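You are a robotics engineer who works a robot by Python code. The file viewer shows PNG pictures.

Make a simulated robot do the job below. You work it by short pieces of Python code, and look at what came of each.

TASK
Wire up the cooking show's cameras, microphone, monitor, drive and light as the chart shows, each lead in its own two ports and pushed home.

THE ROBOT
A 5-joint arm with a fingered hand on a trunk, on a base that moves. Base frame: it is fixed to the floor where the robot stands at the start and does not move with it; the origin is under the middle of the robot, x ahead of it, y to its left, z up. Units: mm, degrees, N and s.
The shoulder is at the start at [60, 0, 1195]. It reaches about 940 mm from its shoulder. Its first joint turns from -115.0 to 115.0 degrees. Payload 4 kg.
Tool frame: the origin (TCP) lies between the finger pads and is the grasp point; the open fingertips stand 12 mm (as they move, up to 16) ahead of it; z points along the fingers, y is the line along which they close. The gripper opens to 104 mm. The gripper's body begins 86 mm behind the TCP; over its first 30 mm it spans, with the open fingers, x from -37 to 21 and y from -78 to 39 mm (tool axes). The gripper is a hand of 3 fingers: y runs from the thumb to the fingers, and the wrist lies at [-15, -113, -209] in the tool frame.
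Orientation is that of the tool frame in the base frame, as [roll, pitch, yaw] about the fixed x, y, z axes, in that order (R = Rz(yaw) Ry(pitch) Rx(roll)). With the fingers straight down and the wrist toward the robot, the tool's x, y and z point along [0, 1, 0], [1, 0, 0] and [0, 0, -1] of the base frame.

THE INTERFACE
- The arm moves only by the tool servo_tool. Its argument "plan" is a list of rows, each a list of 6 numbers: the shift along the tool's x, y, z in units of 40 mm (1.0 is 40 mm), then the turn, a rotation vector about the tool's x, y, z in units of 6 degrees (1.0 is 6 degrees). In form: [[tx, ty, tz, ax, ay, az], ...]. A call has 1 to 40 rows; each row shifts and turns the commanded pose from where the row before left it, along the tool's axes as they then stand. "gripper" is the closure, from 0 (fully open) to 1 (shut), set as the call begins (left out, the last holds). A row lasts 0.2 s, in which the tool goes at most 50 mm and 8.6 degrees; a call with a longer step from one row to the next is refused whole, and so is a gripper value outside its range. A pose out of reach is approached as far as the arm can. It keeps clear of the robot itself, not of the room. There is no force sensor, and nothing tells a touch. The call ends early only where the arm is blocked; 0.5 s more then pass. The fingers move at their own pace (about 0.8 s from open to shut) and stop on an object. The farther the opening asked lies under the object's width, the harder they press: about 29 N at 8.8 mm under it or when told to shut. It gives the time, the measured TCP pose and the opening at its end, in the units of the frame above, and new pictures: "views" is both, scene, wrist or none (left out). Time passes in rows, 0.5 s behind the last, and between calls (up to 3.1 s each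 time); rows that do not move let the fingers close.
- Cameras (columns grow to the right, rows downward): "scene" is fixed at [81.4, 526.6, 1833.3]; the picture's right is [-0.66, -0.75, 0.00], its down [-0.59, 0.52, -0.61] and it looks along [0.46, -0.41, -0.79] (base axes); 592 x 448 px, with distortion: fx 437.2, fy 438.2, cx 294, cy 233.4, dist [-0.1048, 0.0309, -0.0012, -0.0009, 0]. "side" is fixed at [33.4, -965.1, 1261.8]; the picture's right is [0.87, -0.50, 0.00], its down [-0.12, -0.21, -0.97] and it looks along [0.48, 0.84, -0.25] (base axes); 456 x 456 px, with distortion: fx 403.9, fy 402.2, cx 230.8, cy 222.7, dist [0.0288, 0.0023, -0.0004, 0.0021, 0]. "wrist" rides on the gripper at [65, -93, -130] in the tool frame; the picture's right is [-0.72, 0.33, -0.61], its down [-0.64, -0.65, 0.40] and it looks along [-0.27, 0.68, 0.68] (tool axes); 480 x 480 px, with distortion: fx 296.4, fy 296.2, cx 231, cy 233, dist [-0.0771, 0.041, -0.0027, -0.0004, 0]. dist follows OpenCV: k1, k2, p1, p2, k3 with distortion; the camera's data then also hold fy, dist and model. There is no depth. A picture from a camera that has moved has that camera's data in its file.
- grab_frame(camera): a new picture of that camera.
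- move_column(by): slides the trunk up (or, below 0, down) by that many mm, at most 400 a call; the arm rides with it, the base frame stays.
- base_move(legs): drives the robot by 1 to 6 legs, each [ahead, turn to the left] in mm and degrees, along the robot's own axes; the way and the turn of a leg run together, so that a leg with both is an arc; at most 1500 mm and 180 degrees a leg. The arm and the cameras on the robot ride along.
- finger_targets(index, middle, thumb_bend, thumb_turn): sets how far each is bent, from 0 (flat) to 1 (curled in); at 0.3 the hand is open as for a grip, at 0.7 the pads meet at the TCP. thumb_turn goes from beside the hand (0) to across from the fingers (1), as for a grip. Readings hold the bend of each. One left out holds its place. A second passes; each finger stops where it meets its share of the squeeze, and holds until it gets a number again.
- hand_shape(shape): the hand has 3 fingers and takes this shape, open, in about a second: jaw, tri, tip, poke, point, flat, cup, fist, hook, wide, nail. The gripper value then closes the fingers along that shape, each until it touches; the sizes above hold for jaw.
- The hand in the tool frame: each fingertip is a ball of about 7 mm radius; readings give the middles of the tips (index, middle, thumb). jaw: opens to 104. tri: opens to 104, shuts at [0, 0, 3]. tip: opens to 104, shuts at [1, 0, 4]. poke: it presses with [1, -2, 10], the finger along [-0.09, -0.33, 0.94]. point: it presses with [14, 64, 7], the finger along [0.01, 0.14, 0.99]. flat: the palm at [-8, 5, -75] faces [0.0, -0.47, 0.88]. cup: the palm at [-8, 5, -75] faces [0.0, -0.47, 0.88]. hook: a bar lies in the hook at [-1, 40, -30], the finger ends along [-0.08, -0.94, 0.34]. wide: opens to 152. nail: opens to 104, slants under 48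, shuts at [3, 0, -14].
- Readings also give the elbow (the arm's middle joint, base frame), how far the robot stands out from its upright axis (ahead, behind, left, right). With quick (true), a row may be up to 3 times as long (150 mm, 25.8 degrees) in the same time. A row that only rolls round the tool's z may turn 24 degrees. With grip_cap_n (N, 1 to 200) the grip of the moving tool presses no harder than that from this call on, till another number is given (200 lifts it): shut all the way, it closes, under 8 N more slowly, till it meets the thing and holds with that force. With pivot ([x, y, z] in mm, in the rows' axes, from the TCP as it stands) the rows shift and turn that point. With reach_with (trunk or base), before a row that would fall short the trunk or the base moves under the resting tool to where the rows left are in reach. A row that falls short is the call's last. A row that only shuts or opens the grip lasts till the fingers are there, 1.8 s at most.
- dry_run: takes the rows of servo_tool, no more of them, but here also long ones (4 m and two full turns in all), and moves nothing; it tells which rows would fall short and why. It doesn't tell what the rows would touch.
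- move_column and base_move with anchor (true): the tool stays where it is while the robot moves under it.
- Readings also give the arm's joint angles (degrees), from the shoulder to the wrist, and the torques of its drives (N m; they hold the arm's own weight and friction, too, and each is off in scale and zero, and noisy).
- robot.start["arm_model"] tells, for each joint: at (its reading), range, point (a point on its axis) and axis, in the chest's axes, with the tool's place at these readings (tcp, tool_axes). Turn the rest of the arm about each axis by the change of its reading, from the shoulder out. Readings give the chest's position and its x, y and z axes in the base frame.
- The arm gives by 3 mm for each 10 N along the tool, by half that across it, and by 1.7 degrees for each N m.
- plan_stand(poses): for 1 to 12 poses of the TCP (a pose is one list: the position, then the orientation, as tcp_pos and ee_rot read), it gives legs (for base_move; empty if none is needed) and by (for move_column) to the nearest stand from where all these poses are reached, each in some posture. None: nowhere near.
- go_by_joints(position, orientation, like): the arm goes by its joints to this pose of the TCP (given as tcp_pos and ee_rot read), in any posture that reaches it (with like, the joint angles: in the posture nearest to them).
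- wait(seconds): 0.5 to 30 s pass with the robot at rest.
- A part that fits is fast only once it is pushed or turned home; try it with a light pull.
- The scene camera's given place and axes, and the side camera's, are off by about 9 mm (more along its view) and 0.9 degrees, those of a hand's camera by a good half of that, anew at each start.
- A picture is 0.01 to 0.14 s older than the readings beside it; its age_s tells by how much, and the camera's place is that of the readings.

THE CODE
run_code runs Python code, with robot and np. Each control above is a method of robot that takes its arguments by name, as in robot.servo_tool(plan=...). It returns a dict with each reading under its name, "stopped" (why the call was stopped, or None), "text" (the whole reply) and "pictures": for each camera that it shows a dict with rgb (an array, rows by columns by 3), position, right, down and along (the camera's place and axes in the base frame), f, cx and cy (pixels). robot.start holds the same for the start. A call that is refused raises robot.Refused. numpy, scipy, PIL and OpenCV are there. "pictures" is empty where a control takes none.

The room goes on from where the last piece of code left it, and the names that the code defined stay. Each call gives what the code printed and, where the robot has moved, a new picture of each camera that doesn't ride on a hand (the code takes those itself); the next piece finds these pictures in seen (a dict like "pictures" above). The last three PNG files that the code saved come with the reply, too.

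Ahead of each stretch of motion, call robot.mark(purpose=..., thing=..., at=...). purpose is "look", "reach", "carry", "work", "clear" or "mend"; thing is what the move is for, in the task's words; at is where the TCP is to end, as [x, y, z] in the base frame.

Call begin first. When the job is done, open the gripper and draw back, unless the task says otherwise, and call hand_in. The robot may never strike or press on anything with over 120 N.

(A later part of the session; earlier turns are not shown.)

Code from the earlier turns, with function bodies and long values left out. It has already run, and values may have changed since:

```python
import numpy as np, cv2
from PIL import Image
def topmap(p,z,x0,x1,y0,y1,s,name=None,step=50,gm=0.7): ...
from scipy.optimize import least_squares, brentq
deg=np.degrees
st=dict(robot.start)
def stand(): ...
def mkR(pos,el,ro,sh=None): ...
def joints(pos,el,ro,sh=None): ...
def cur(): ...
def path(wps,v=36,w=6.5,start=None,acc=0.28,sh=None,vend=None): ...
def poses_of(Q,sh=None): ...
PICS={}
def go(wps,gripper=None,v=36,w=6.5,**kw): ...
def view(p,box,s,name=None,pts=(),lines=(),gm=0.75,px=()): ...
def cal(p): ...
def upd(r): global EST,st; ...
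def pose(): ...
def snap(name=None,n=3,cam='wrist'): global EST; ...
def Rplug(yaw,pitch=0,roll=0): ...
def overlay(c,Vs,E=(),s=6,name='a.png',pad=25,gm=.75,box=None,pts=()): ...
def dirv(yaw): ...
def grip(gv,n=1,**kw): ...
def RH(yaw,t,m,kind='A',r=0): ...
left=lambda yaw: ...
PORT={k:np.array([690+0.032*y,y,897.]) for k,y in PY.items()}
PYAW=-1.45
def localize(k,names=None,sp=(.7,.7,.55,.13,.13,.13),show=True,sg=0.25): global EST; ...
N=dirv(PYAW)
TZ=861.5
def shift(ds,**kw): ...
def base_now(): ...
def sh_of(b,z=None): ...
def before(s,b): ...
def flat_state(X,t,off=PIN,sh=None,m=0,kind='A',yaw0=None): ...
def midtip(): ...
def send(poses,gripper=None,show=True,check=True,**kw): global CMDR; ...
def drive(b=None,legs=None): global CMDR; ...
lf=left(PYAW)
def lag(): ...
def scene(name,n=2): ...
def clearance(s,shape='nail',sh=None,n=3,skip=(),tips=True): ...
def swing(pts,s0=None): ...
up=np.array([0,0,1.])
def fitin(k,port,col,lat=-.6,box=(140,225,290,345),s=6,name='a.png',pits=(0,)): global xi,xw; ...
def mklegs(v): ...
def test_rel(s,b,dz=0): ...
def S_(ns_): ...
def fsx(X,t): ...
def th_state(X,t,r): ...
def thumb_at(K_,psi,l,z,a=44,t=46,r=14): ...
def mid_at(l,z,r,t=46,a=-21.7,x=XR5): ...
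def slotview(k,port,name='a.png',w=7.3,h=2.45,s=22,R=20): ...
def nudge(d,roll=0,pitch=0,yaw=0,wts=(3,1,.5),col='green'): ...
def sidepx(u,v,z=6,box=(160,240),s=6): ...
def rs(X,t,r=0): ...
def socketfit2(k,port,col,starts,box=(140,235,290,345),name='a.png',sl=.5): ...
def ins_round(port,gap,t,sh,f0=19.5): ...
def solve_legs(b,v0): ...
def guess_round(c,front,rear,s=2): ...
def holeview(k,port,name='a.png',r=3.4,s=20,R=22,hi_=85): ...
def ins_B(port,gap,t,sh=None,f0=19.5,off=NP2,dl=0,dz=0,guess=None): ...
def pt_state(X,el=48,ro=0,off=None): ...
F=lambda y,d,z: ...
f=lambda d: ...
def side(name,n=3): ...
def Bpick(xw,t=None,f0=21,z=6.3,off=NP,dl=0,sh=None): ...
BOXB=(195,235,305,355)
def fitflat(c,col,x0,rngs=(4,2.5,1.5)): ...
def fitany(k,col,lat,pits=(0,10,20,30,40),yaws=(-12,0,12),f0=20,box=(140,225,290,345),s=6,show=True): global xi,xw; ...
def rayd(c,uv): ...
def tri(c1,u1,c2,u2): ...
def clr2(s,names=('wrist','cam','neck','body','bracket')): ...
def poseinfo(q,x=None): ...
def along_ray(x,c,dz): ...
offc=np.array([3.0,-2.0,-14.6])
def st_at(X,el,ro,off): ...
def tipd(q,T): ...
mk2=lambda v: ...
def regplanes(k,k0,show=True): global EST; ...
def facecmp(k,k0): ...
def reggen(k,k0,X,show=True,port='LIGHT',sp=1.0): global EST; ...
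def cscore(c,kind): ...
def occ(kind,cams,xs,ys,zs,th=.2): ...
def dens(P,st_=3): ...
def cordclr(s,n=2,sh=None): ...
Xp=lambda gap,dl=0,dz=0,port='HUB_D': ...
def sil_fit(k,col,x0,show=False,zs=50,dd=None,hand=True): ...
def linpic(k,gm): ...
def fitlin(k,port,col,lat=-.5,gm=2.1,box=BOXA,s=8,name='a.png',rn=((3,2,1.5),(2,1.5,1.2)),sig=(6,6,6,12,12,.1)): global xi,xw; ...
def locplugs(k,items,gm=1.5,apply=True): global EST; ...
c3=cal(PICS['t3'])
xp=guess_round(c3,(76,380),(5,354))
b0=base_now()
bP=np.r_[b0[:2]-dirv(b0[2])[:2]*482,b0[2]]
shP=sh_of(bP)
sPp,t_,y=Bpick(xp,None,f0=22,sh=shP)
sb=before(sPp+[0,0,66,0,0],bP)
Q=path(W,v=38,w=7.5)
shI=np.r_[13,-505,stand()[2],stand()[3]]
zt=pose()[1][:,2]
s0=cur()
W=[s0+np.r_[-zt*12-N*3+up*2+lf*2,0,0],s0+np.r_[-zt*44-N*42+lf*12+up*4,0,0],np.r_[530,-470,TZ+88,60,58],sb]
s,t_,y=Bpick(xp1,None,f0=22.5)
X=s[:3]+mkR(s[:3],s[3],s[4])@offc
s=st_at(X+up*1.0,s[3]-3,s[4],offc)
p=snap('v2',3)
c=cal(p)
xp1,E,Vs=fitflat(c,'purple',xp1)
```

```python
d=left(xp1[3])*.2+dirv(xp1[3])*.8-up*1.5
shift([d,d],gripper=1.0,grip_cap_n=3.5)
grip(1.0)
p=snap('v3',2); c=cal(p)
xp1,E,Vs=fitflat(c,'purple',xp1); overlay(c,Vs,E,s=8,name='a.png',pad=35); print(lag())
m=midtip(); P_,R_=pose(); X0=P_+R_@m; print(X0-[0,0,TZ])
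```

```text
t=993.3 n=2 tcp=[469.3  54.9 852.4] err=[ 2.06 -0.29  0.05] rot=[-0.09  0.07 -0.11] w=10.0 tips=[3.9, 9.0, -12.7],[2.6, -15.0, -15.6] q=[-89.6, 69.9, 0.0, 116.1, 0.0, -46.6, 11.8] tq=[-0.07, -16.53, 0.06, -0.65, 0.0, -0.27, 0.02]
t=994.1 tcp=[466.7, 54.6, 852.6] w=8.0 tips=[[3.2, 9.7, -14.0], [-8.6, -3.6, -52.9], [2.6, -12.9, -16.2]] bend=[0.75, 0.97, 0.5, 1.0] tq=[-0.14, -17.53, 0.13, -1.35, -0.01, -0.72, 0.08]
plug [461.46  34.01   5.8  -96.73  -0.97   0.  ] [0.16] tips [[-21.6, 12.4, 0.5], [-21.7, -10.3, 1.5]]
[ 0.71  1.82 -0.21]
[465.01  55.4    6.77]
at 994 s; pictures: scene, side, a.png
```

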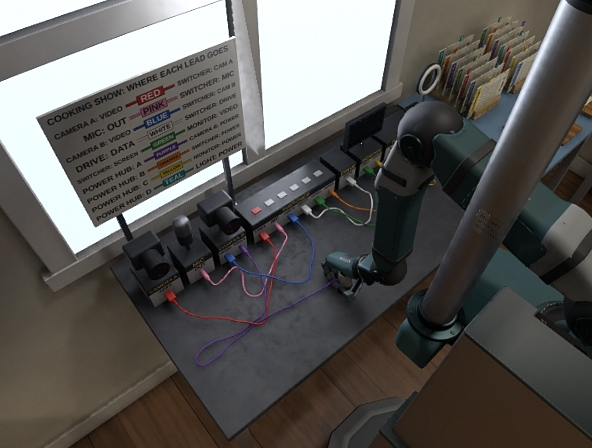

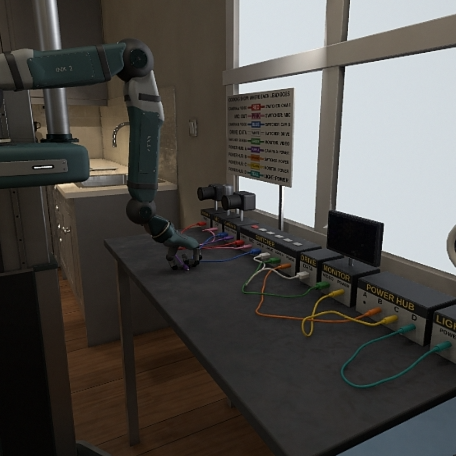

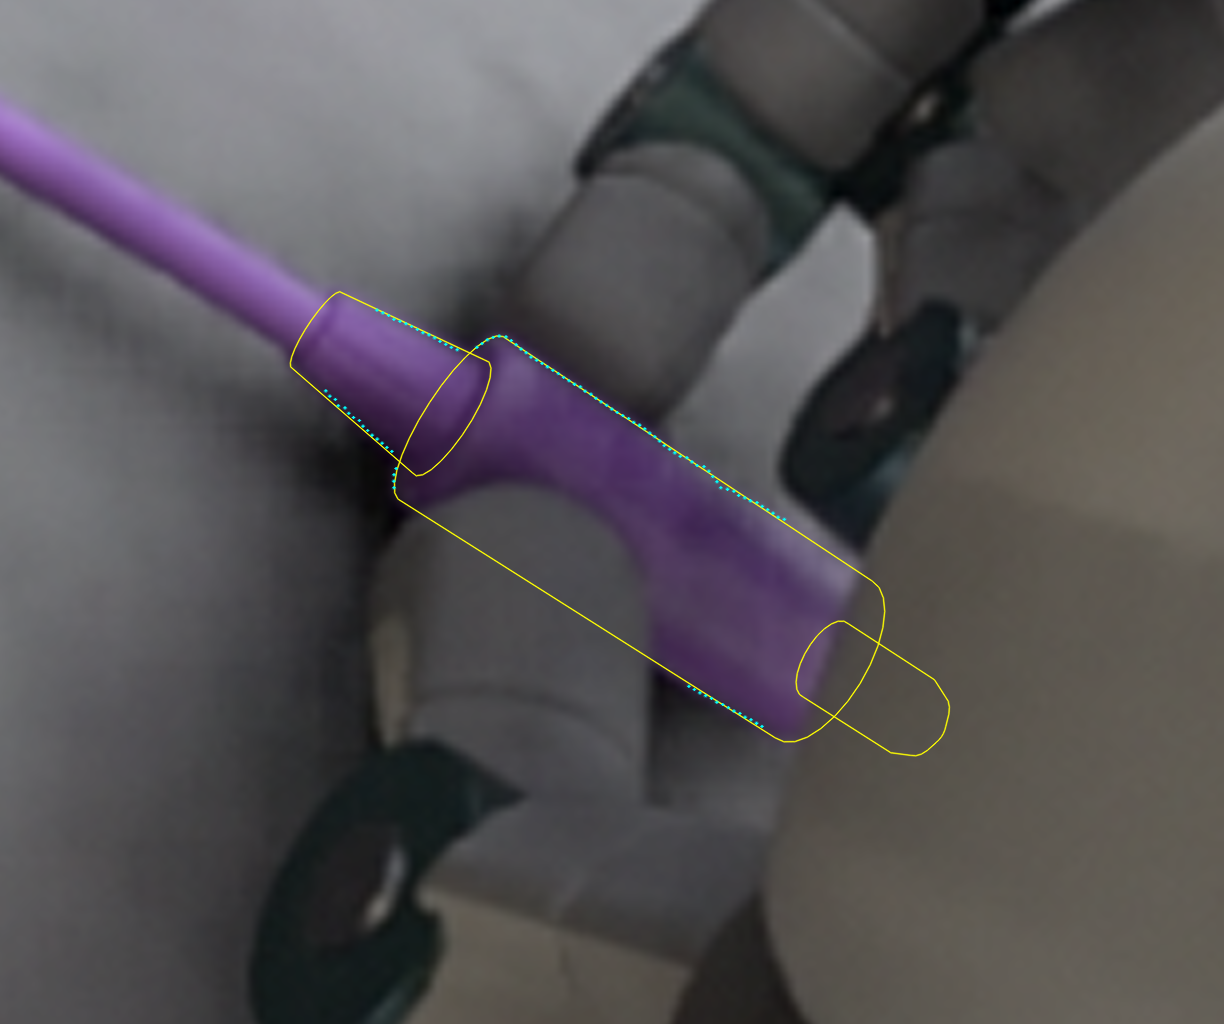

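```python
robot.mark(purpose='carry',thing='purple lead',at=[float(v) for v in PORT['HUB_A']-N*45])
Wc=[]
for u,t in ((.33,9),(.67,26),(1,41)):
    s,y=flat_state(X0+u*np.array([12,-6,.1]),-t,off=m); Wc.append(s); print(y-180)
Q=path(Wc,v=16,w=6.5)
G=RH(0,41,0,'B').T; xi=np.r_[m@G+[21.4,-.7,0],0,0,0]
send(poses_of(Q))
snap('v4',2); view(cal(PICS['v4']),(0,0,480,480),2,name='b.png')
fitany('v4','purple',.7,pits=(0,10,20),yaws=(-6,0,6),f0=21.4,box=(180,230,310,360),s=7)
print(poseinfo(cur()),lag())
```

```text
-76.54067267533252
-56.65748508002895
-44.96934216706552
t=997.4 n=15 tcp=[487.4  43.5 859.6] err=[0.7  1.52 0.72] rot=[ 0.05 -0.05  0.13] w=6.9 tips=[2.8, 10.1, -12.8],[3.3, -13.4, -14.9] q=[-93.3, 74.4, 0.0, 115.6, 0.0, -63.0, -55.3] tq=[-0.46, -16.81, 0.23, -0.83, -0.04, -0.61, 0.14]
249 [ 10.1  -6.7  11.4 -11.3   9.4  -0. ] [0.31] [-23.7  12.4   0.3 -20.7 -11.    1.1]
237 [10.4 -5.7  9.1 -8.6  4.4 -0. ] [0.25] [-23.   12.5   0.5 -21.1 -11.    1.6]
228 [10.4 -5.6  9.1 -8.5  4.4 -0. ] [0.26] [-23.   12.5   0.5 -21.2 -11.    1.6]
world [490.17  31.33 871.17 -56.21   9.42   0.09]
(array([478. ,  50.6,   7.8]), np.float64(-56.0), np.float64(9.0), np.float64(0.0)) [-0.15  0.87 -1.19]
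at 997 s; pictures: scene, side, b.png, a.png
```

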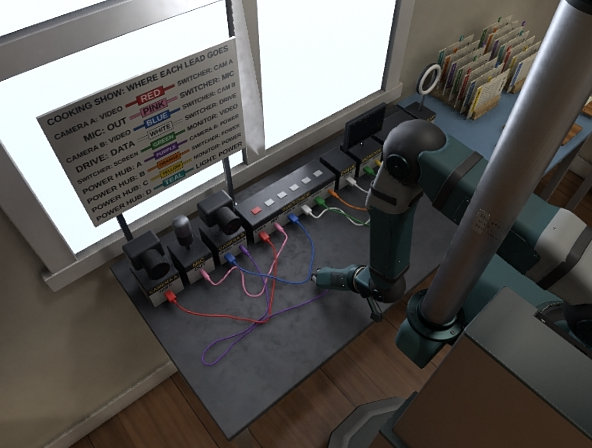

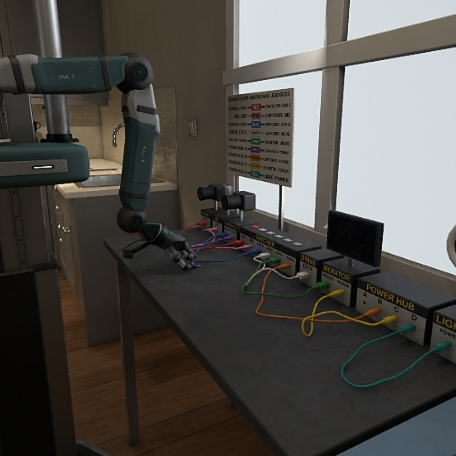

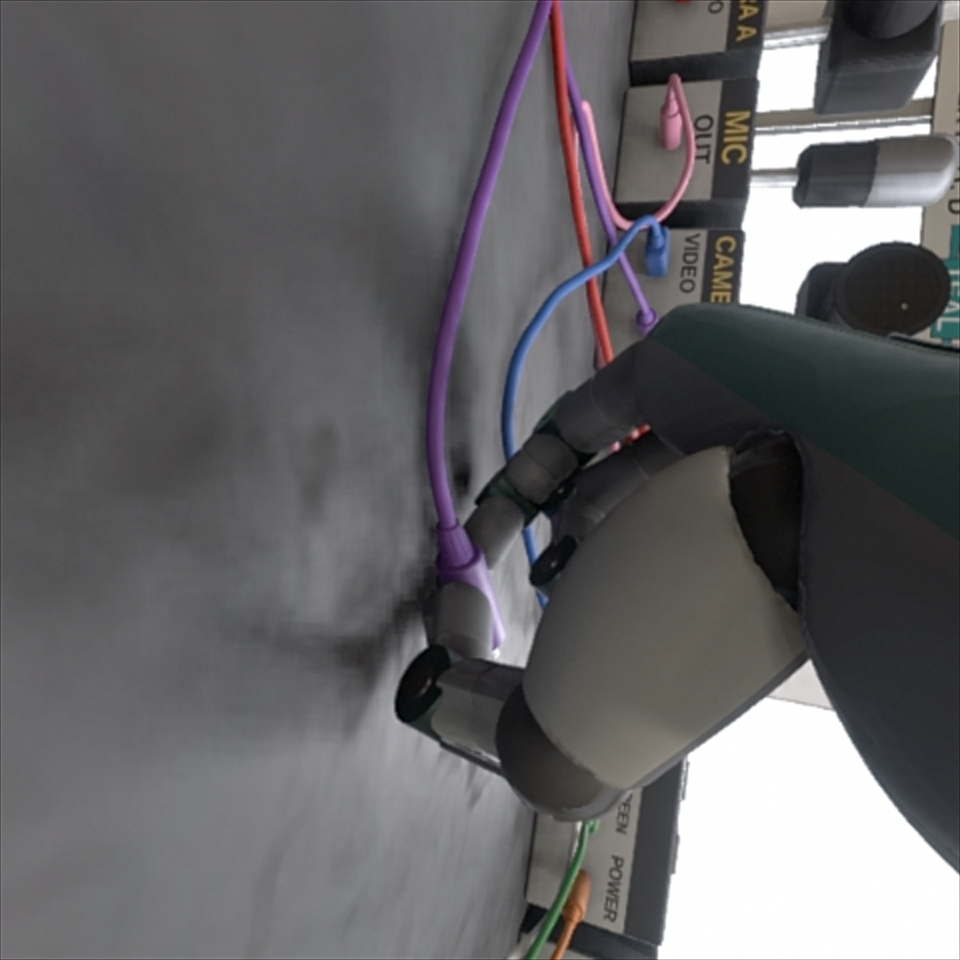

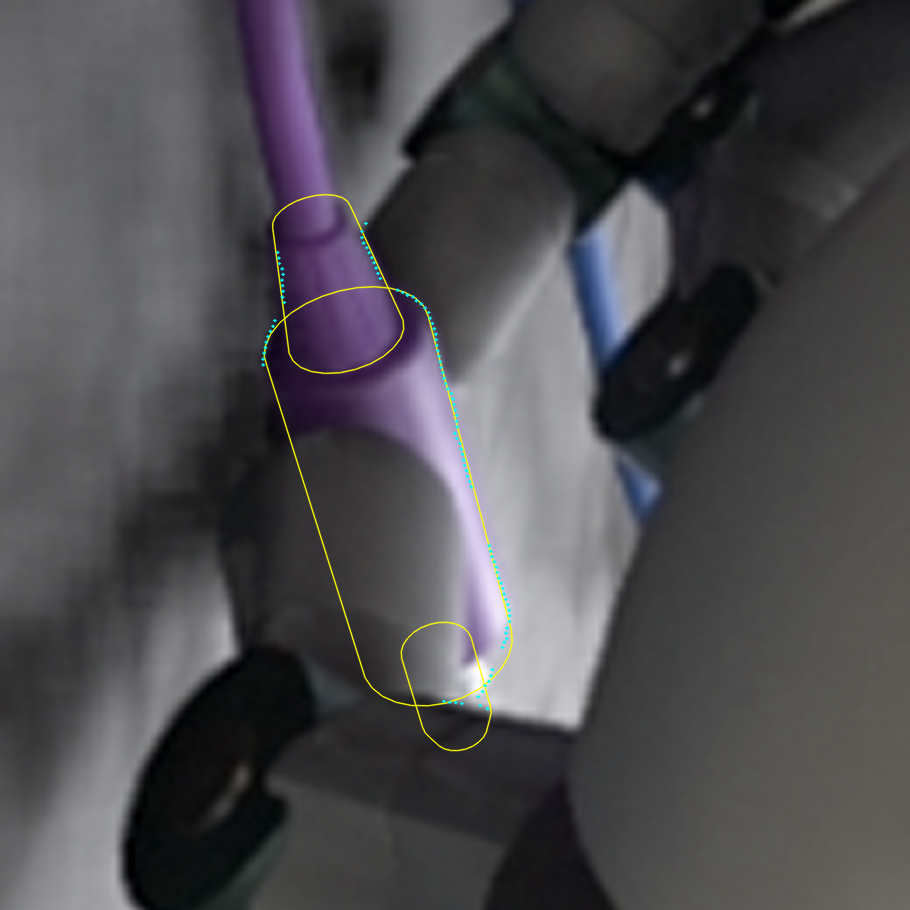

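```python
xi=np.r_[m@G+Rplug(-2,3)@[21.4,-.7,-1],-2,3,0]
s0=cur(); m=midtip()
W=[st_at(np.r_[484,47,TZ+16],s0[3],s0[4],m),st_at(np.r_[512,42,TZ+52],s0[3]+1,s0[4]+1,m),st_at(np.r_[540,44,TZ+67],s0[3]+2,s0[4]+2,m)]
for q in W: print(q.round(1),poseinfo(q),joints(q[:3],q[3],q[4]).round(0),clearance(q))
go(W,gripper=1.0,grip_cap_n=7,v=22)
drive(legs=[[370.,0.]])
snap('v5',2); print(st['gripper_width']); view(cal(PICS['v5']),(0,0,480,480),2,name='b.png')
cs=scene('sT9',4); topmap(cs,TZ+4,380,740,-560,500,1.35,name='c.png')
fitany('v5','purple',.7,pits=(0,10,20),yaws=(-6,0,6),f0=21.4,box=(180,230,310,360),s=7); print(poseinfo(cur()))
```

```text
[493.2  40.1 869.1  37.  -55.3] (array([484.,  47.,  16.]), np.float64(-47.0), np.float64(3.0), np.float64(0.0)) [-93.  73. 116. -62. -55. 431.] [(8, 'idxtip', 'table'), (9, 'thtip', 'table'), (11, 'idxDIP', 'table')]
[520.9  35.  904.8  38.  -54.3] (array([512.,  42.,  52.]), np.float64(-49.0), np.float64(2.0), np.float64(-0.0)) [-92.  66. 116. -54. -54. 431.] [(44, 'idxtip', 'table'), (45, 'thtip', 'table'), (47, 'idxDIP', 'table')]
[548.6  37.  919.6  39.  -53.3] (array([540.,  44.,  67.]), np.float64(-49.0), np.float64(1.0), np.float64(-0.0)) [-92.  64. 113. -48. -53. 446.] [(59, 'idxtip', 'table'), (60, 'thtip', 'table'), (61, 'idxDIP', 'table')]
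t=999.3 n=8 tcp=[548.7  38.3 917.8] err=[ 0.07  1.32 -1.75] rot=[-0.04 -0.06 -0.08] w=5.9 tips=[2.8, 10.1, -12.8],[3.3, -13.4, -14.9] q=[-92.0, 63.8, 0.0, 112.8, 0.0, -47.7, -53.2] tq=[-0.4, -19.1, 0.05, -2.27, -0.06, -0.76, 0.14]
base 1001.8 [  12.4  -288.1   -89.31] shoulder [  13.12 -348.09 1327.84  -89.31] tcp [554.1, -342.9, 917.7]
5.9
638 [ 9.8 -3.6 12.3 -3.1 14.  -0. ] [0.11] [-21.5  12.5   0.8 -21.6 -11.    2.1]
638 [ 9.8 -3.6 12.3 -3.1 14.  -0. ] [0.11] [-21.5  12.5   0.8 -21.6 -11.    2.1]
638 [ 9.8 -3.6 12.3 -3.1 14.  -0. ] [0.11] [-21.5  12.5   0.8 -21.6 -11.    2.1]
world [ 558.86 -353.03  929.88  -50.54   11.54   -0.43]
(array([ 545.9, -336. ,   65.4]), np.float64(-51.0), np.float64(12.0), np.float64(-0.0))
at 1002 s; pictures: scene, side, b.png, c.png, a.png
```

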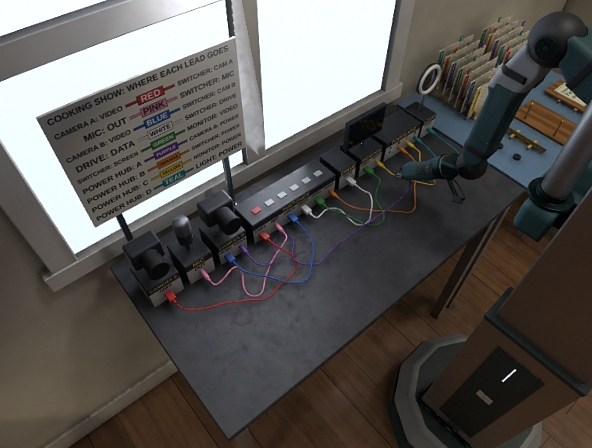

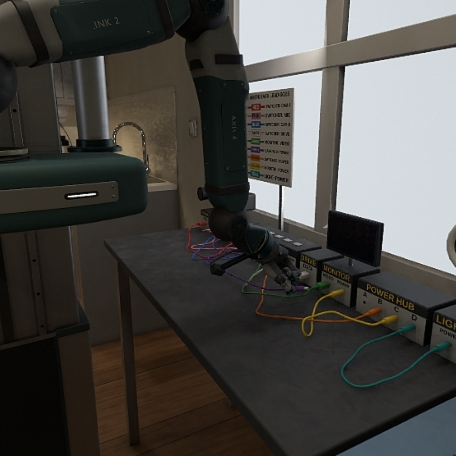

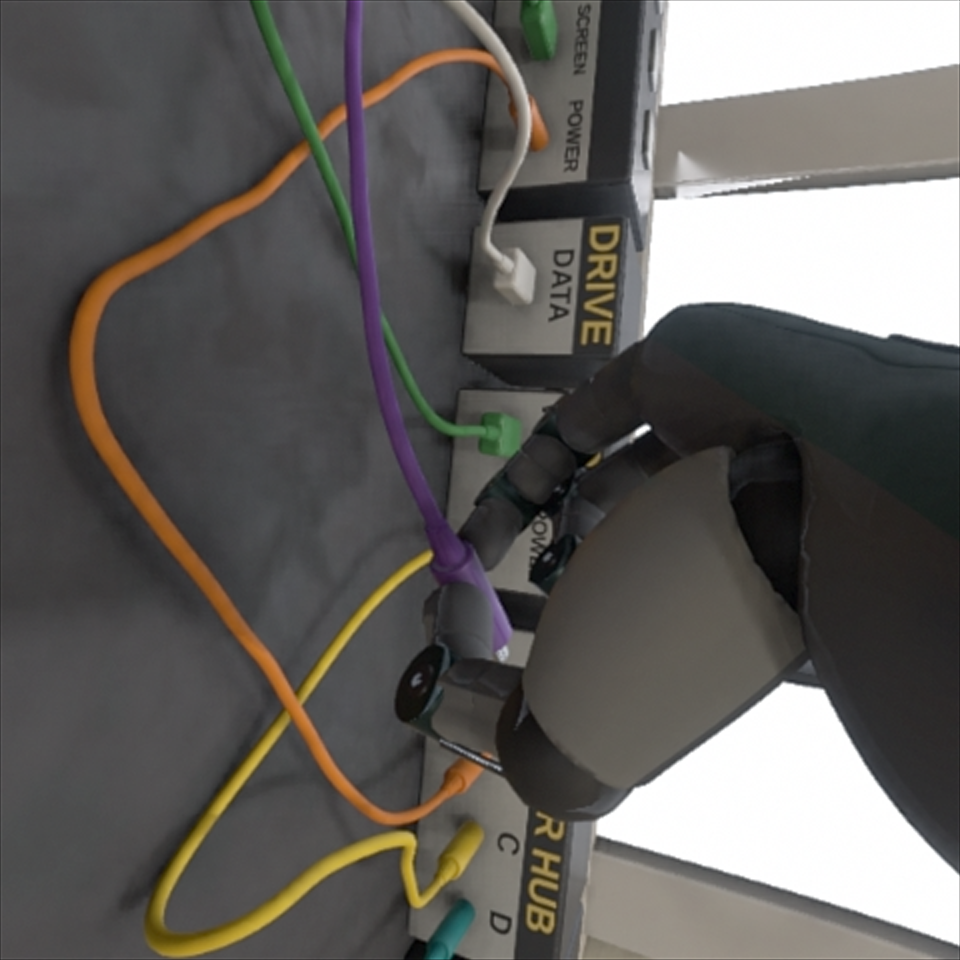

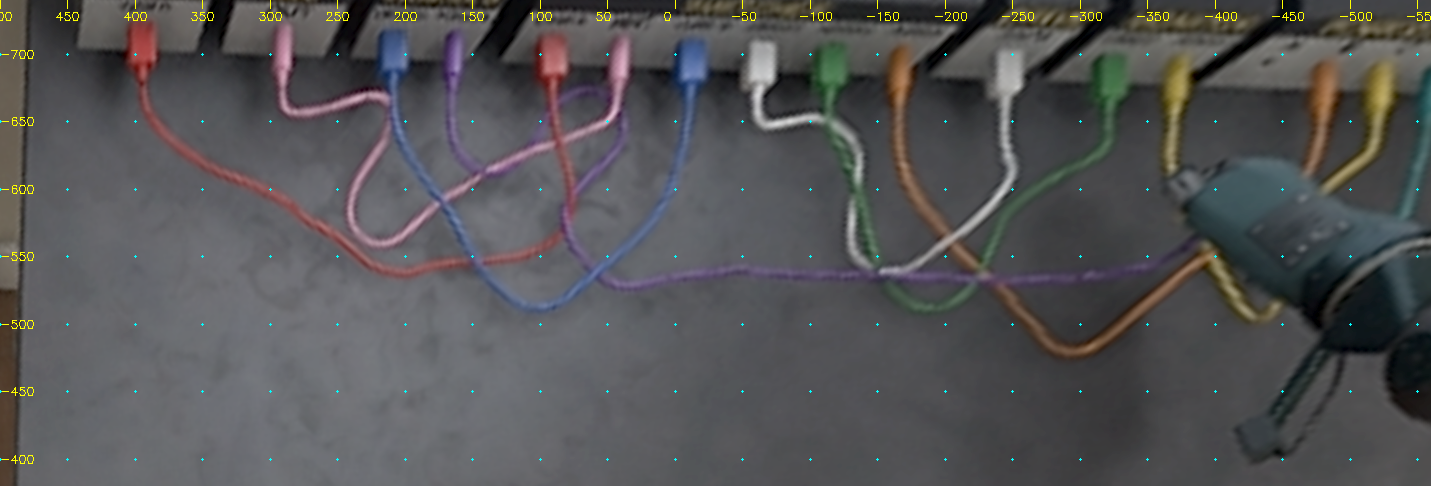

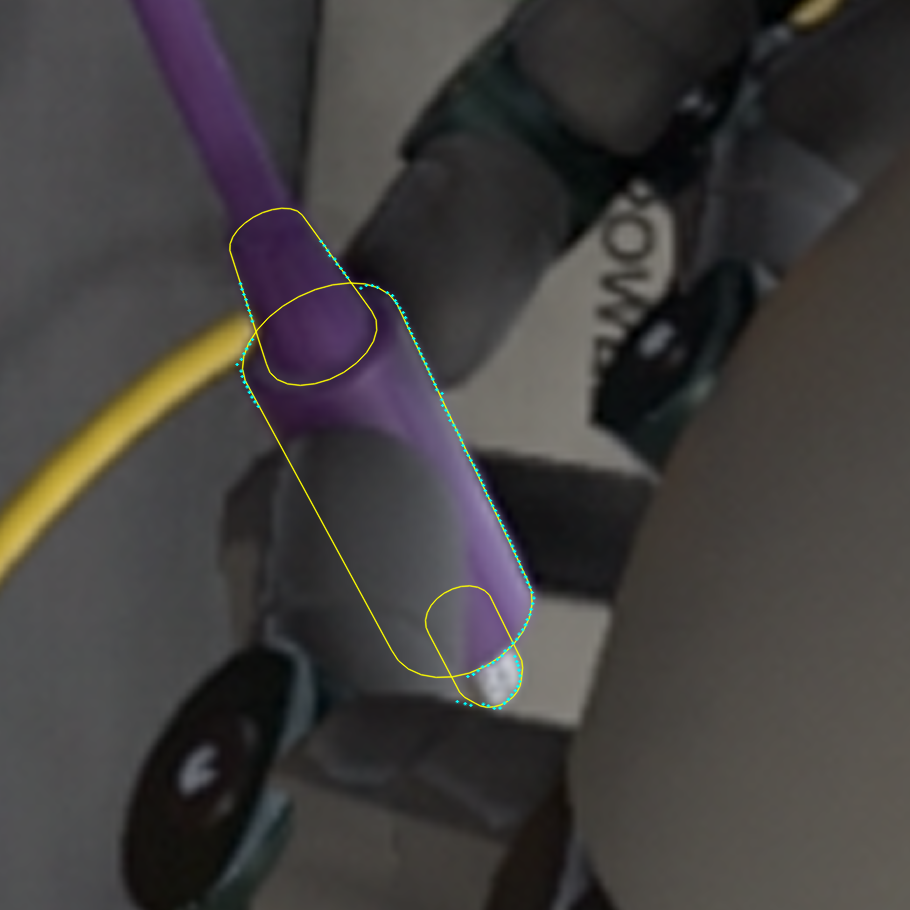

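```python
cs=scene('sT10',10); sd_=side('sd123',10)
view(cs,(222,205,342,305),10,name='a.png',gm=.7)
view(sd_,(175,205,275,285),12,name='b.png',gm=.55)
topmap(cs,TZ+10,480,720,-60,260,4,name='c.png',step=20);
```

```text
at 1002 s; pictures: a.png, b.png, c.png
```

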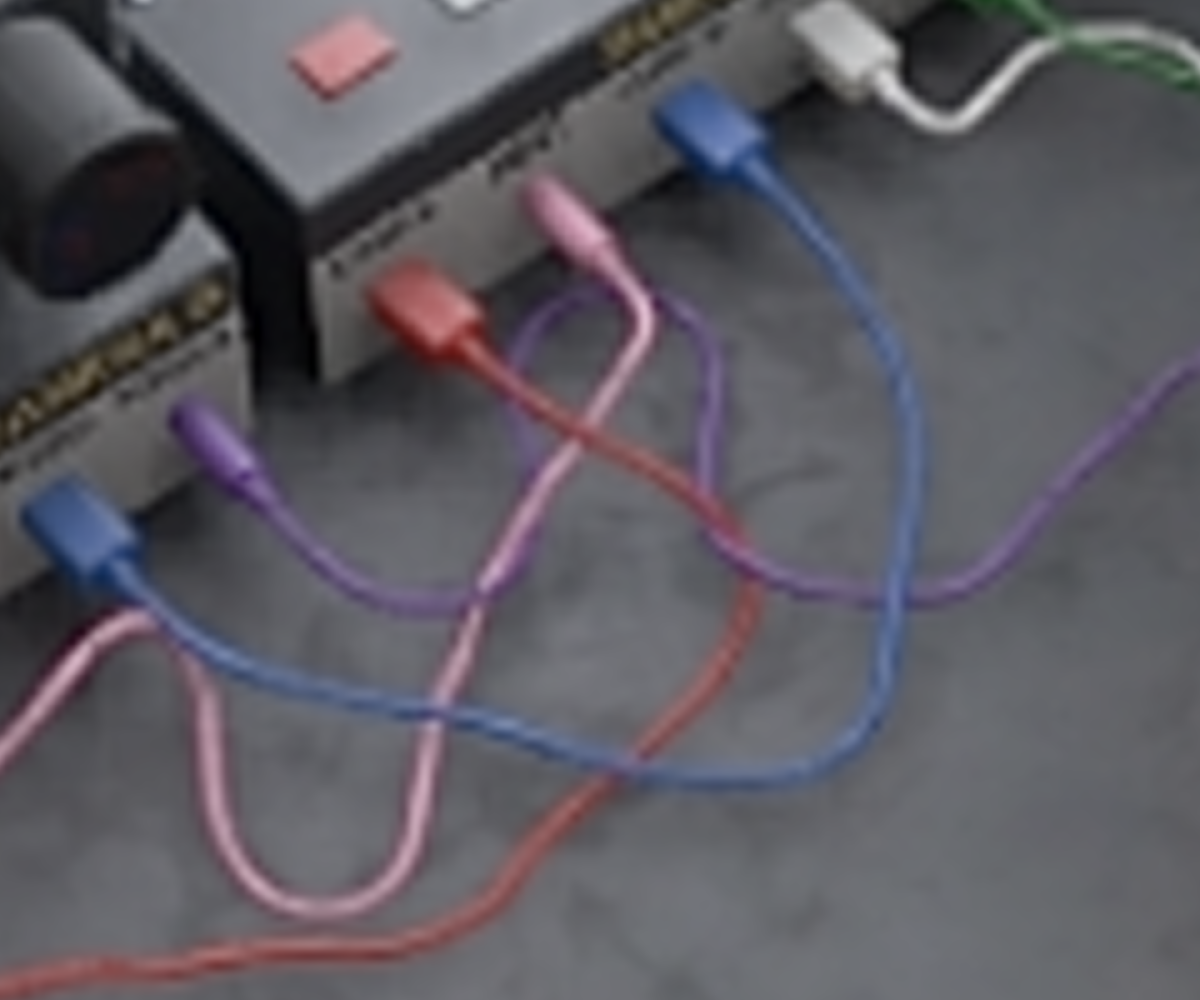

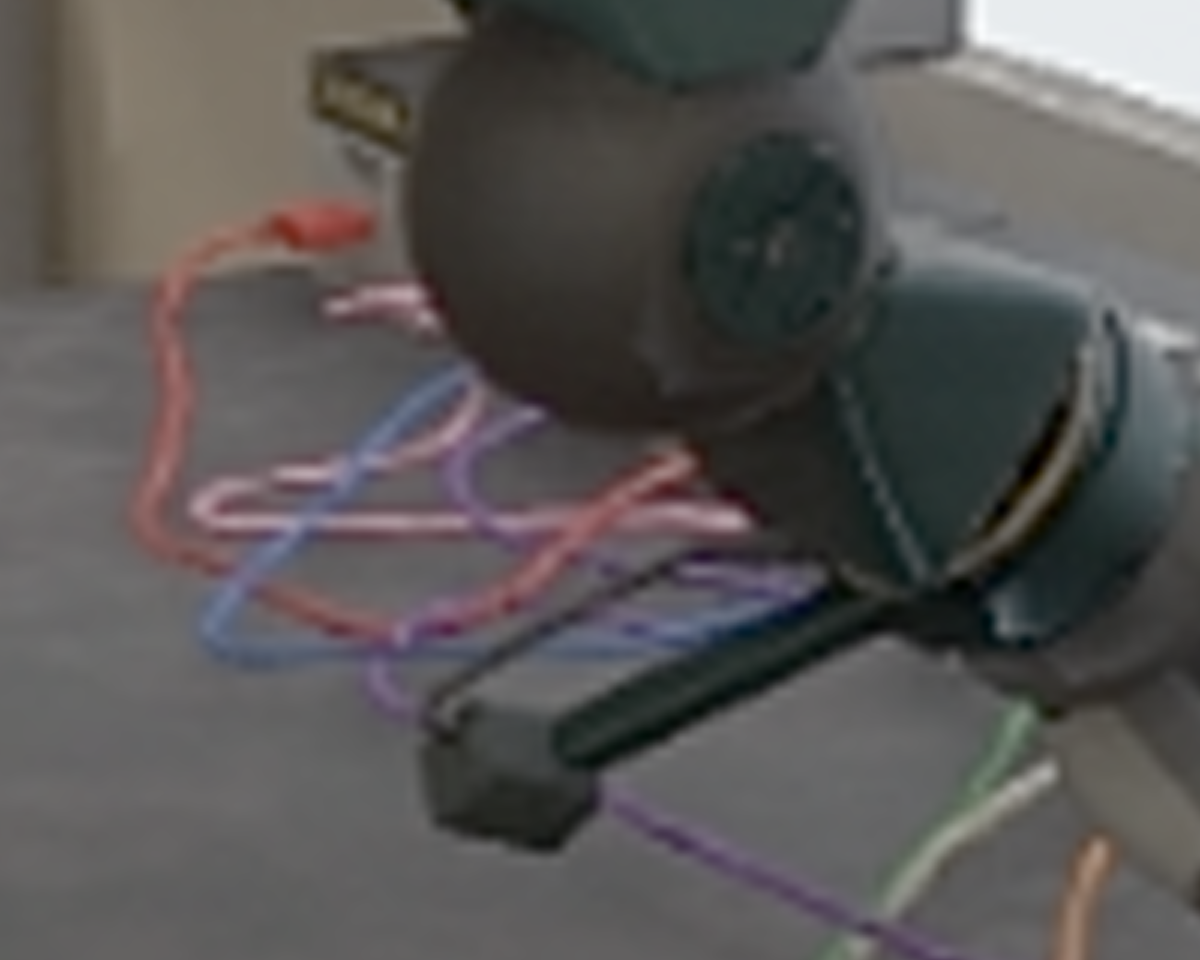

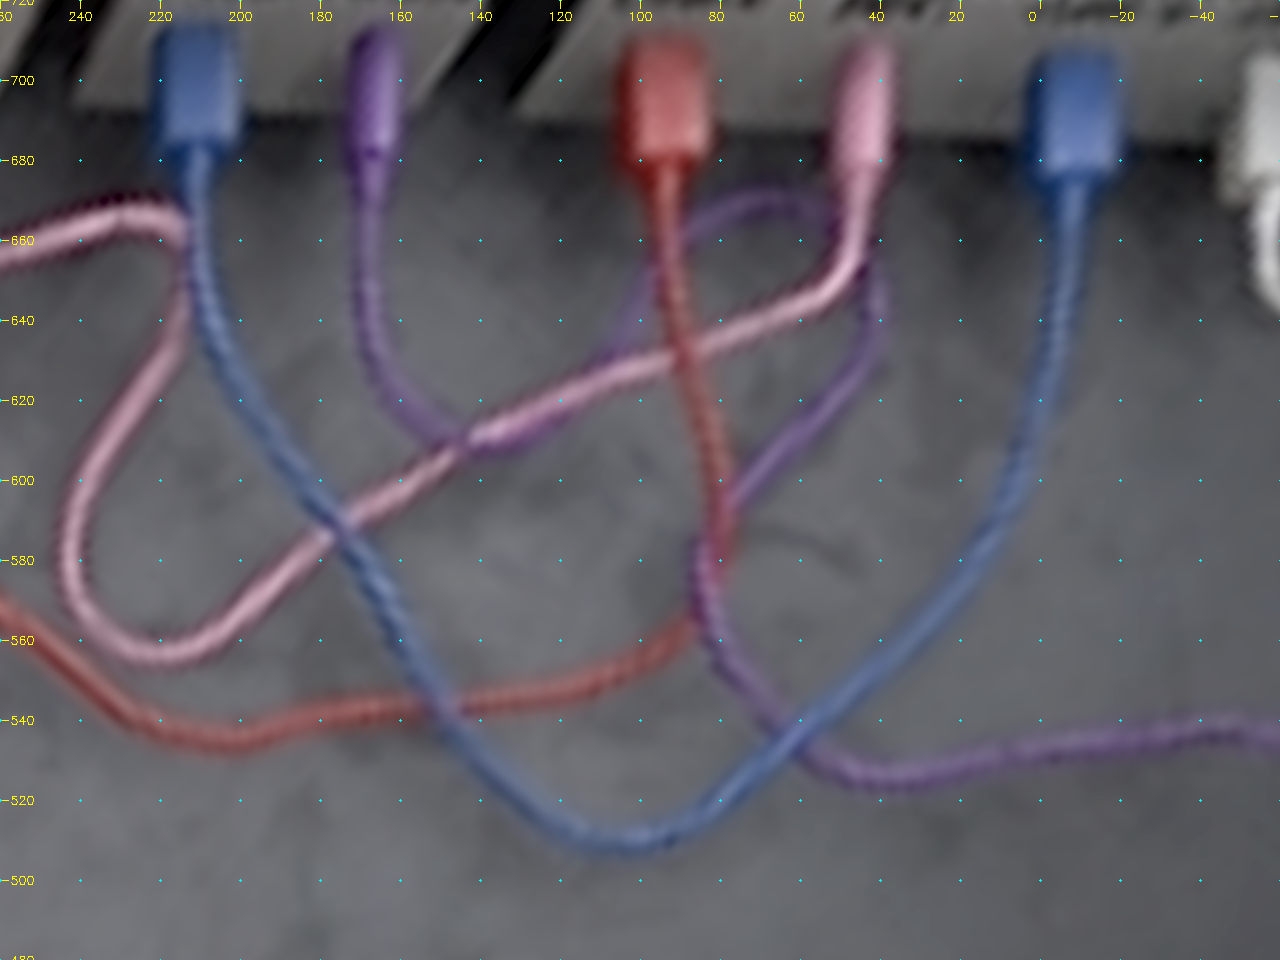

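```python
drive(legs=[[150.,0.]])
snap('v6',2); print(st['gripper_width'],localize('v6')); view(cal(PICS['v6']),(0,0,480,480),2,name='b.png')
cs=scene('sT11',4); topmap(cs,TZ+4,380,740,-620,440,1.35,name='c.png')
fitany('v6','purple',.7,pits=(10,20),yaws=(-6,0),f0=21.4,box=(180,230,310,360),s=7); print(poseinfo(cur()))
m=midtip()
Xp=lambda gap,dl=0,dz=0,port='HUB_A': PORT[port]-N*(gap+21.3)+lf*dl+up*dz
Ws=swing([(np.r_[575,-468,TZ+76],-36),(np.r_[603,-435,TZ+74],-18),(Xp(34,-5,22),-6),(Xp(24,-1,1),PYAW)])
Q=path(Ws,v=16,w=5)
for q in Q[::2]: print(q.round(1),clearance(q,n=2),cordclr(q),poseinfo(q))
print(len(Q))
q=swing([(Xp(0),PYAW)],s0=Ws[-1])[0]; print(q,clearance(q,n=5),clr2(q),poseinfo(q),joints(q[:3],q[3],q[4]).round(0))
```

```text
base 1003.4 [  13.4  -440.8   -89.48] shoulder [  13.94 -500.8  1327.35  -89.48] tcp [555.2, -495.3, 918.9]
loc v6 [ 0.06  0.46  0.3   0.03 -0.04  0.03] ['HUB_A'] max px 0.06
5.8 [ 0.06  0.46  0.3   0.03 -0.04  0.03]
565 [ 9.4 -3.9 12.1 -2.5 13.3 -0. ] [0.13] [-20.7  11.9   1.  -21.4 -10.5   1.9]
565 [ 9.4 -3.9 12.1 -2.5 13.3 -0. ] [0.13] [-20.7  11.9   1.  -21.4 -10.5   1.9]
454 [ 9.  -6.2 13.9 -9.  17.9 -0. ] [0.16] [-22.2  11.9   1.3 -20.4 -10.4   1.6]
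world [ 559.52 -505.52  931.01  -50.15   10.78   -0.34]
(array([ 547.1, -488.5,   66.7]), np.float64(-50.0), np.float64(11.0), np.float64(-0.0))
[ 556.2 -495.3  919.6   39.7  -53.3] [(59, 'idxtip', 'table'), (60, 'thtip', 'table')] [(32, 'idxPIP', 'yellow'), (33, 'idxDIP', 'yellow')] (array([ 547.3, -488.7,   67.4]), np.float64(-50.0), np.float64(10.0), np.float64(-1.0))
[ 559.5 -493.3  921.4   45.   -54.7] [(61, 'idxtip', 'table'), (62, 'idxDIP', 'table')] [(30, 'idxDIP', 'yellow'), (31, 'idxPIP', 'yellow')] (array([ 551.4, -486.7,   69.8]), np.float64(-48.0), np.float64(8.0), np.float64(-6.0))
[ 566.6 -487.9  924.1   53.5  -57.9] [(62, 'idxDIP', 'table'), (62, 'idxtip', 'table')] [(25, 'idxDIP', 'yellow'), (28, 'idxPIP', 'yellow')] (array([ 559.6, -481.2,   73.4]), np.float64(-44.0), np.float64(4.0), np.float64(-13.0))
[ 576.7 -478.9  926.1   60.9  -62.7] [(54, 'midPIP', 'HUB_B'), (56, 'idxDIP', 'HUB_B')] [(20, 'idxDIP', 'yellow'), (27, 'idxPIP', 'yellow')] (array([ 570.5, -472.2,   75.8]), np.float64(-38.0), np.float64(1.0), np.float64(-20.0))
[ 590.3 -464.8  926.1   64.8  -69.8] [(45, 'midPIP', 'HUB_B'), (47, 'idxDIP', 'HUB_B')] [(19, 'idxDIP', 'yellow'), (21, 'idxtip', 'yellow')] (array([ 583.8, -458.3,   75.7]), np.float64(-31.0), np.float64(-0.0), np.float64(-25.0))
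[ 604.  -448.3  925.2   66.6  -77.5] [(43, 'idxDIP', 'HUB_B'), (43, 'idxtip', 'HUB_B')] [(25, 'idxtip', 'yellow'), (27, 'idxDIP', 'yellow')] (array([ 596.8, -442.2,   74.7]), np.float64(-22.0), np.float64(-0.0), np.float64(-29.0))
[ 620.4 -429.6  919.8   68.   -85.2] [(37, 'idxtip', 'HUB_B'), (40, 'idxPIP', 'MON_P')] [(35, 'idxPIP', 'yellow'), (36, 'thtip', 'yellow')] (array([ 612.5, -424. ,   69.1]), np.float64(-13.0), np.float64(0.0), np.float64(-32.0))
[ 637.2 -414.6  901.2   69.   -92.3] [(18, 'idxPIP', 'MON_P'), (23, 'midPIP', 'MON_P')] [(11, 'idxPIP', 'yellow'), (27, 'midPIP', 'yellow')] (array([ 628.6, -409.6,   50.3]), np.float64(-5.0), np.float64(-0.0), np.float64(-35.0))
[ 644.5 -411.7  885.9   69.3  -95.5] [(13, 'idxDIP', 'table'), (13, 'idxPIP', 'MON_P')] [(5, 'idxPIP', 'yellow'), (18, 'idxMCP', 'yellow')] (array([ 635.8, -407. ,   34.9]), np.float64(-2.0), np.float64(-0.0), np.float64(-36.0))
18
[ 669.49 -411.24  882.47   69.32  -96.3 ] [(2, 'idxPIP', 'MON_P'), (7, 'midPIP', 'boxes'), (9, 'idxDIP', 'table'), (10, 'idxMCP', 'MON_P'), (11, 'midMCP', 'MON_P')] [('body', 43.0, 'boxes'), ('neck', 70.0, 'screen'), ('wrist', 74.0, 'screen'), ('cam', 120.0, 'HUB_B'), ('bracket', 133.0, 'boxes')] (array([ 660.7, -406.6,   31.4]), np.float64(-1.0), np.float64(-0.0), np.float64(-36.0)) [-100.   78.   64.   17.  -96.  628.]
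at 1003 s; pictures: scene, side, b.png, c.png, a.png
```

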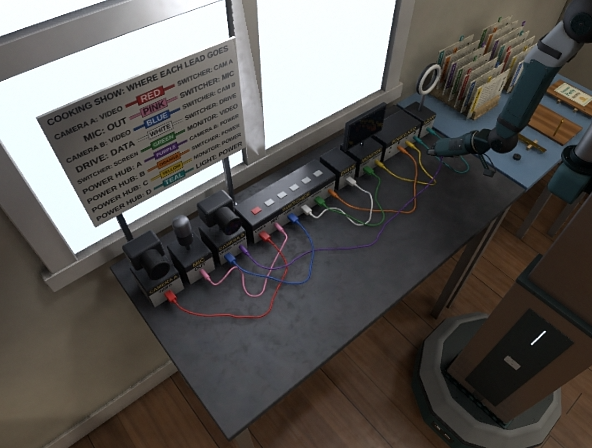

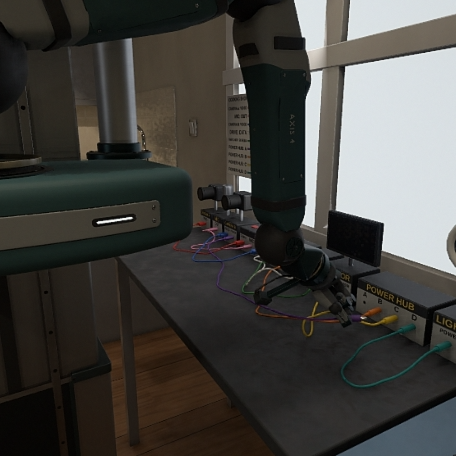

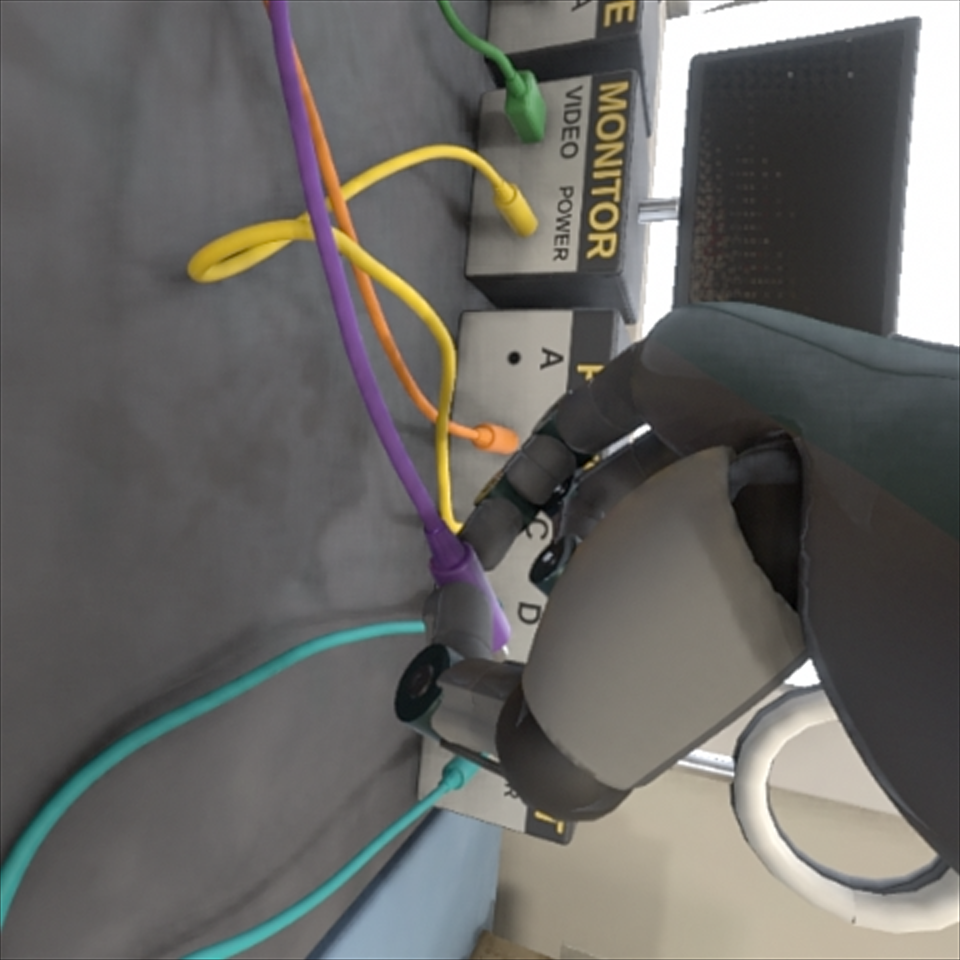

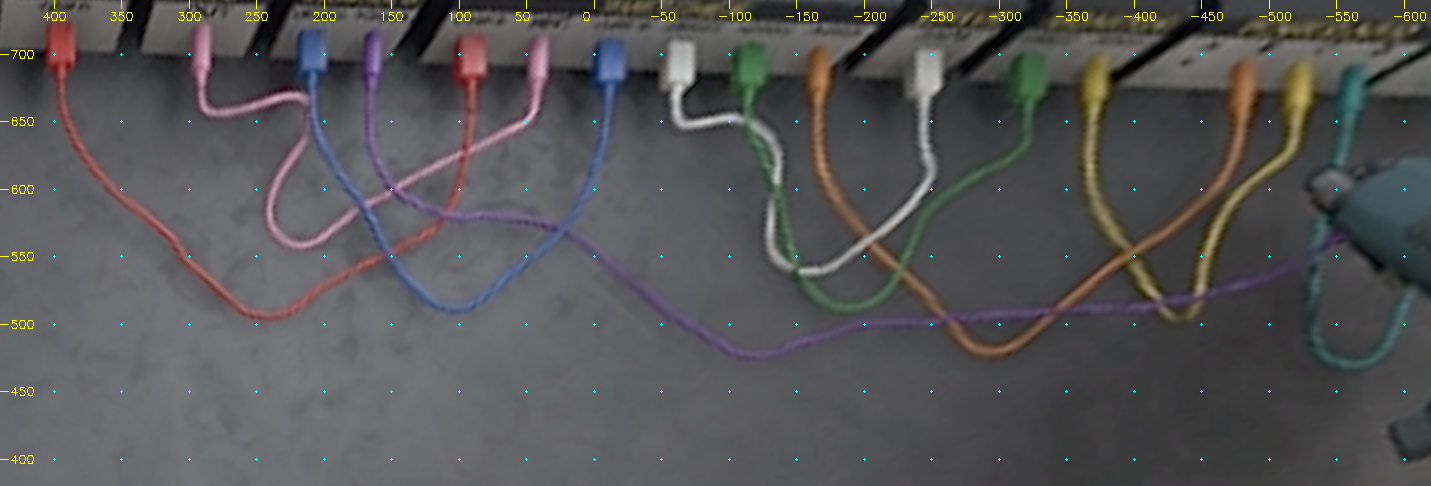

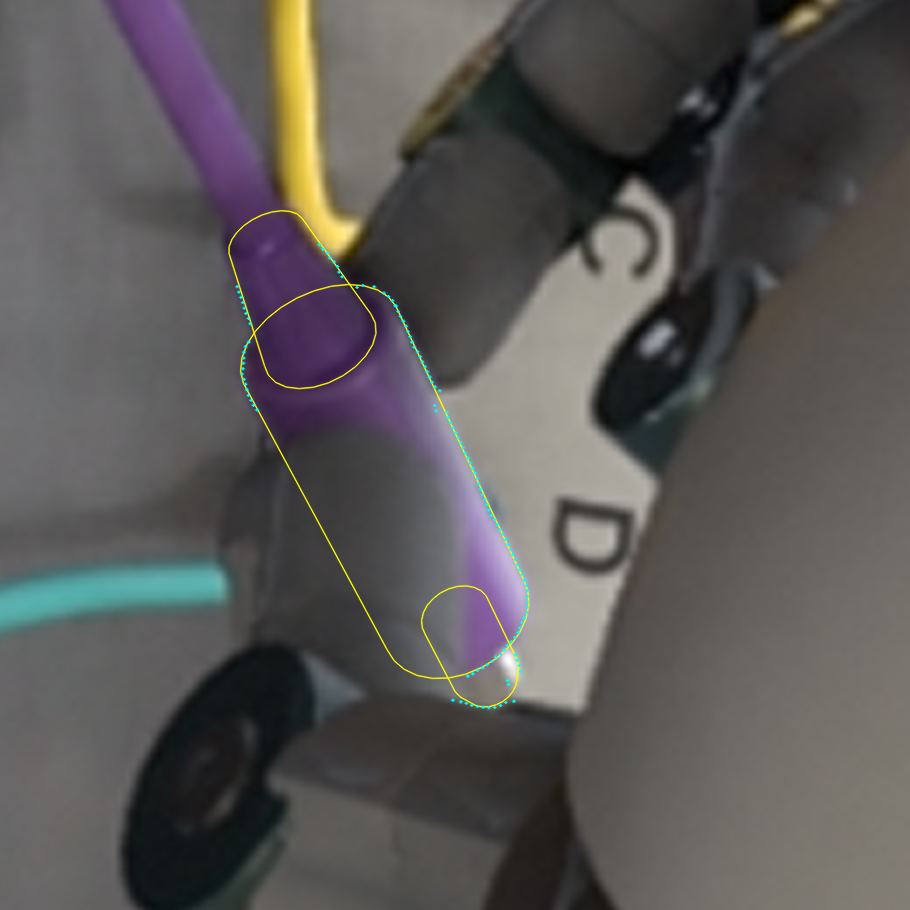

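```python
def swingp(pts,s0=None):
    off=midtip(); at=G@Rplug(*xi[3:6])[:,0]; s=cur() if s0 is None else s0; out=[]
    for X,yw,pt in pts:
        def f(v):
            R=mkR(v[:3],v[3],v[4]); return np.r_[v[:3]+R@off-np.array(X,float),100*(R@at-Rplug(yw,pt)[:,0])]
        r_=least_squares(f,s); s=r_.x; assert r_.cost<.5,(X,yw,r_.cost); out.append(s)
    return out
Ws=swingp([(np.r_[574,-466,TZ+69],-38,10),(np.r_[603,-434,TZ+66],-21,9),(Xp(33,-6,19),-7,5),(Xp(24,-2,1),PYAW,1.5)])
Q=path(Ws,v=16,w=5)
print([cordclr(q,1)[0][0] for q in Q],[clearance(q,n=1)[0][0] for q in Q])
assert min(cordclr(q,1)[0][0] for q in Q)>2
send(poses_of(Q),gripper=1.0,grip_cap_n=9)
p=snap('v7',4); print(localize('v7'))
Image.fromarray(PICS['v7']['rgb']).resize((960,960),Image.BICUBIC).save('b.png')
_=fitin('v7','HUB_A','purple',lat=.7,box=BOXB,s=8,pits=(-6,0,6,12))
```

```text
[32, 28, 23, 18, 16, 17, 18, 23, 27, 30, 20, 11, 6, 6, 7] [59, 59, 59, 56, 49, 44, 41, 37, 34, 33, 25, 18, 15, 13, 10]
t=1006.9 n=15 tcp=[ 645.6 -409.7  882.1] err=[-0.12  2.85 -1.57] rot=[-0.03 -0.1   0.15] w=5.8 tips=[4.2, 9.2, -13.7],[2.7, -13.1, -14.3] q=[-100.8, 74.1, 0.0, 73.6, 0.0, 10.0, -95.9] tq=[-0.28, -22.55, 0.19, -5.63, 0.0, -0.23, 0.01]
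None
xi [ 9.96 -2.79 11.85 -0.32 13.4  -0.  ] [0.07] tips [-22.57  11.86   1.   -21.4  -10.43   2.19] 
  world [ 658.14 -406.75  891.84    0.47    0.42  -36.14] front [-23.84  -0.26  -1.1 ] tip [-14.34   0.05  -1.03] lag [ 0.16 -1.01  0.34] []
at 1007 s; pictures: scene, side, b.png, a.png
```

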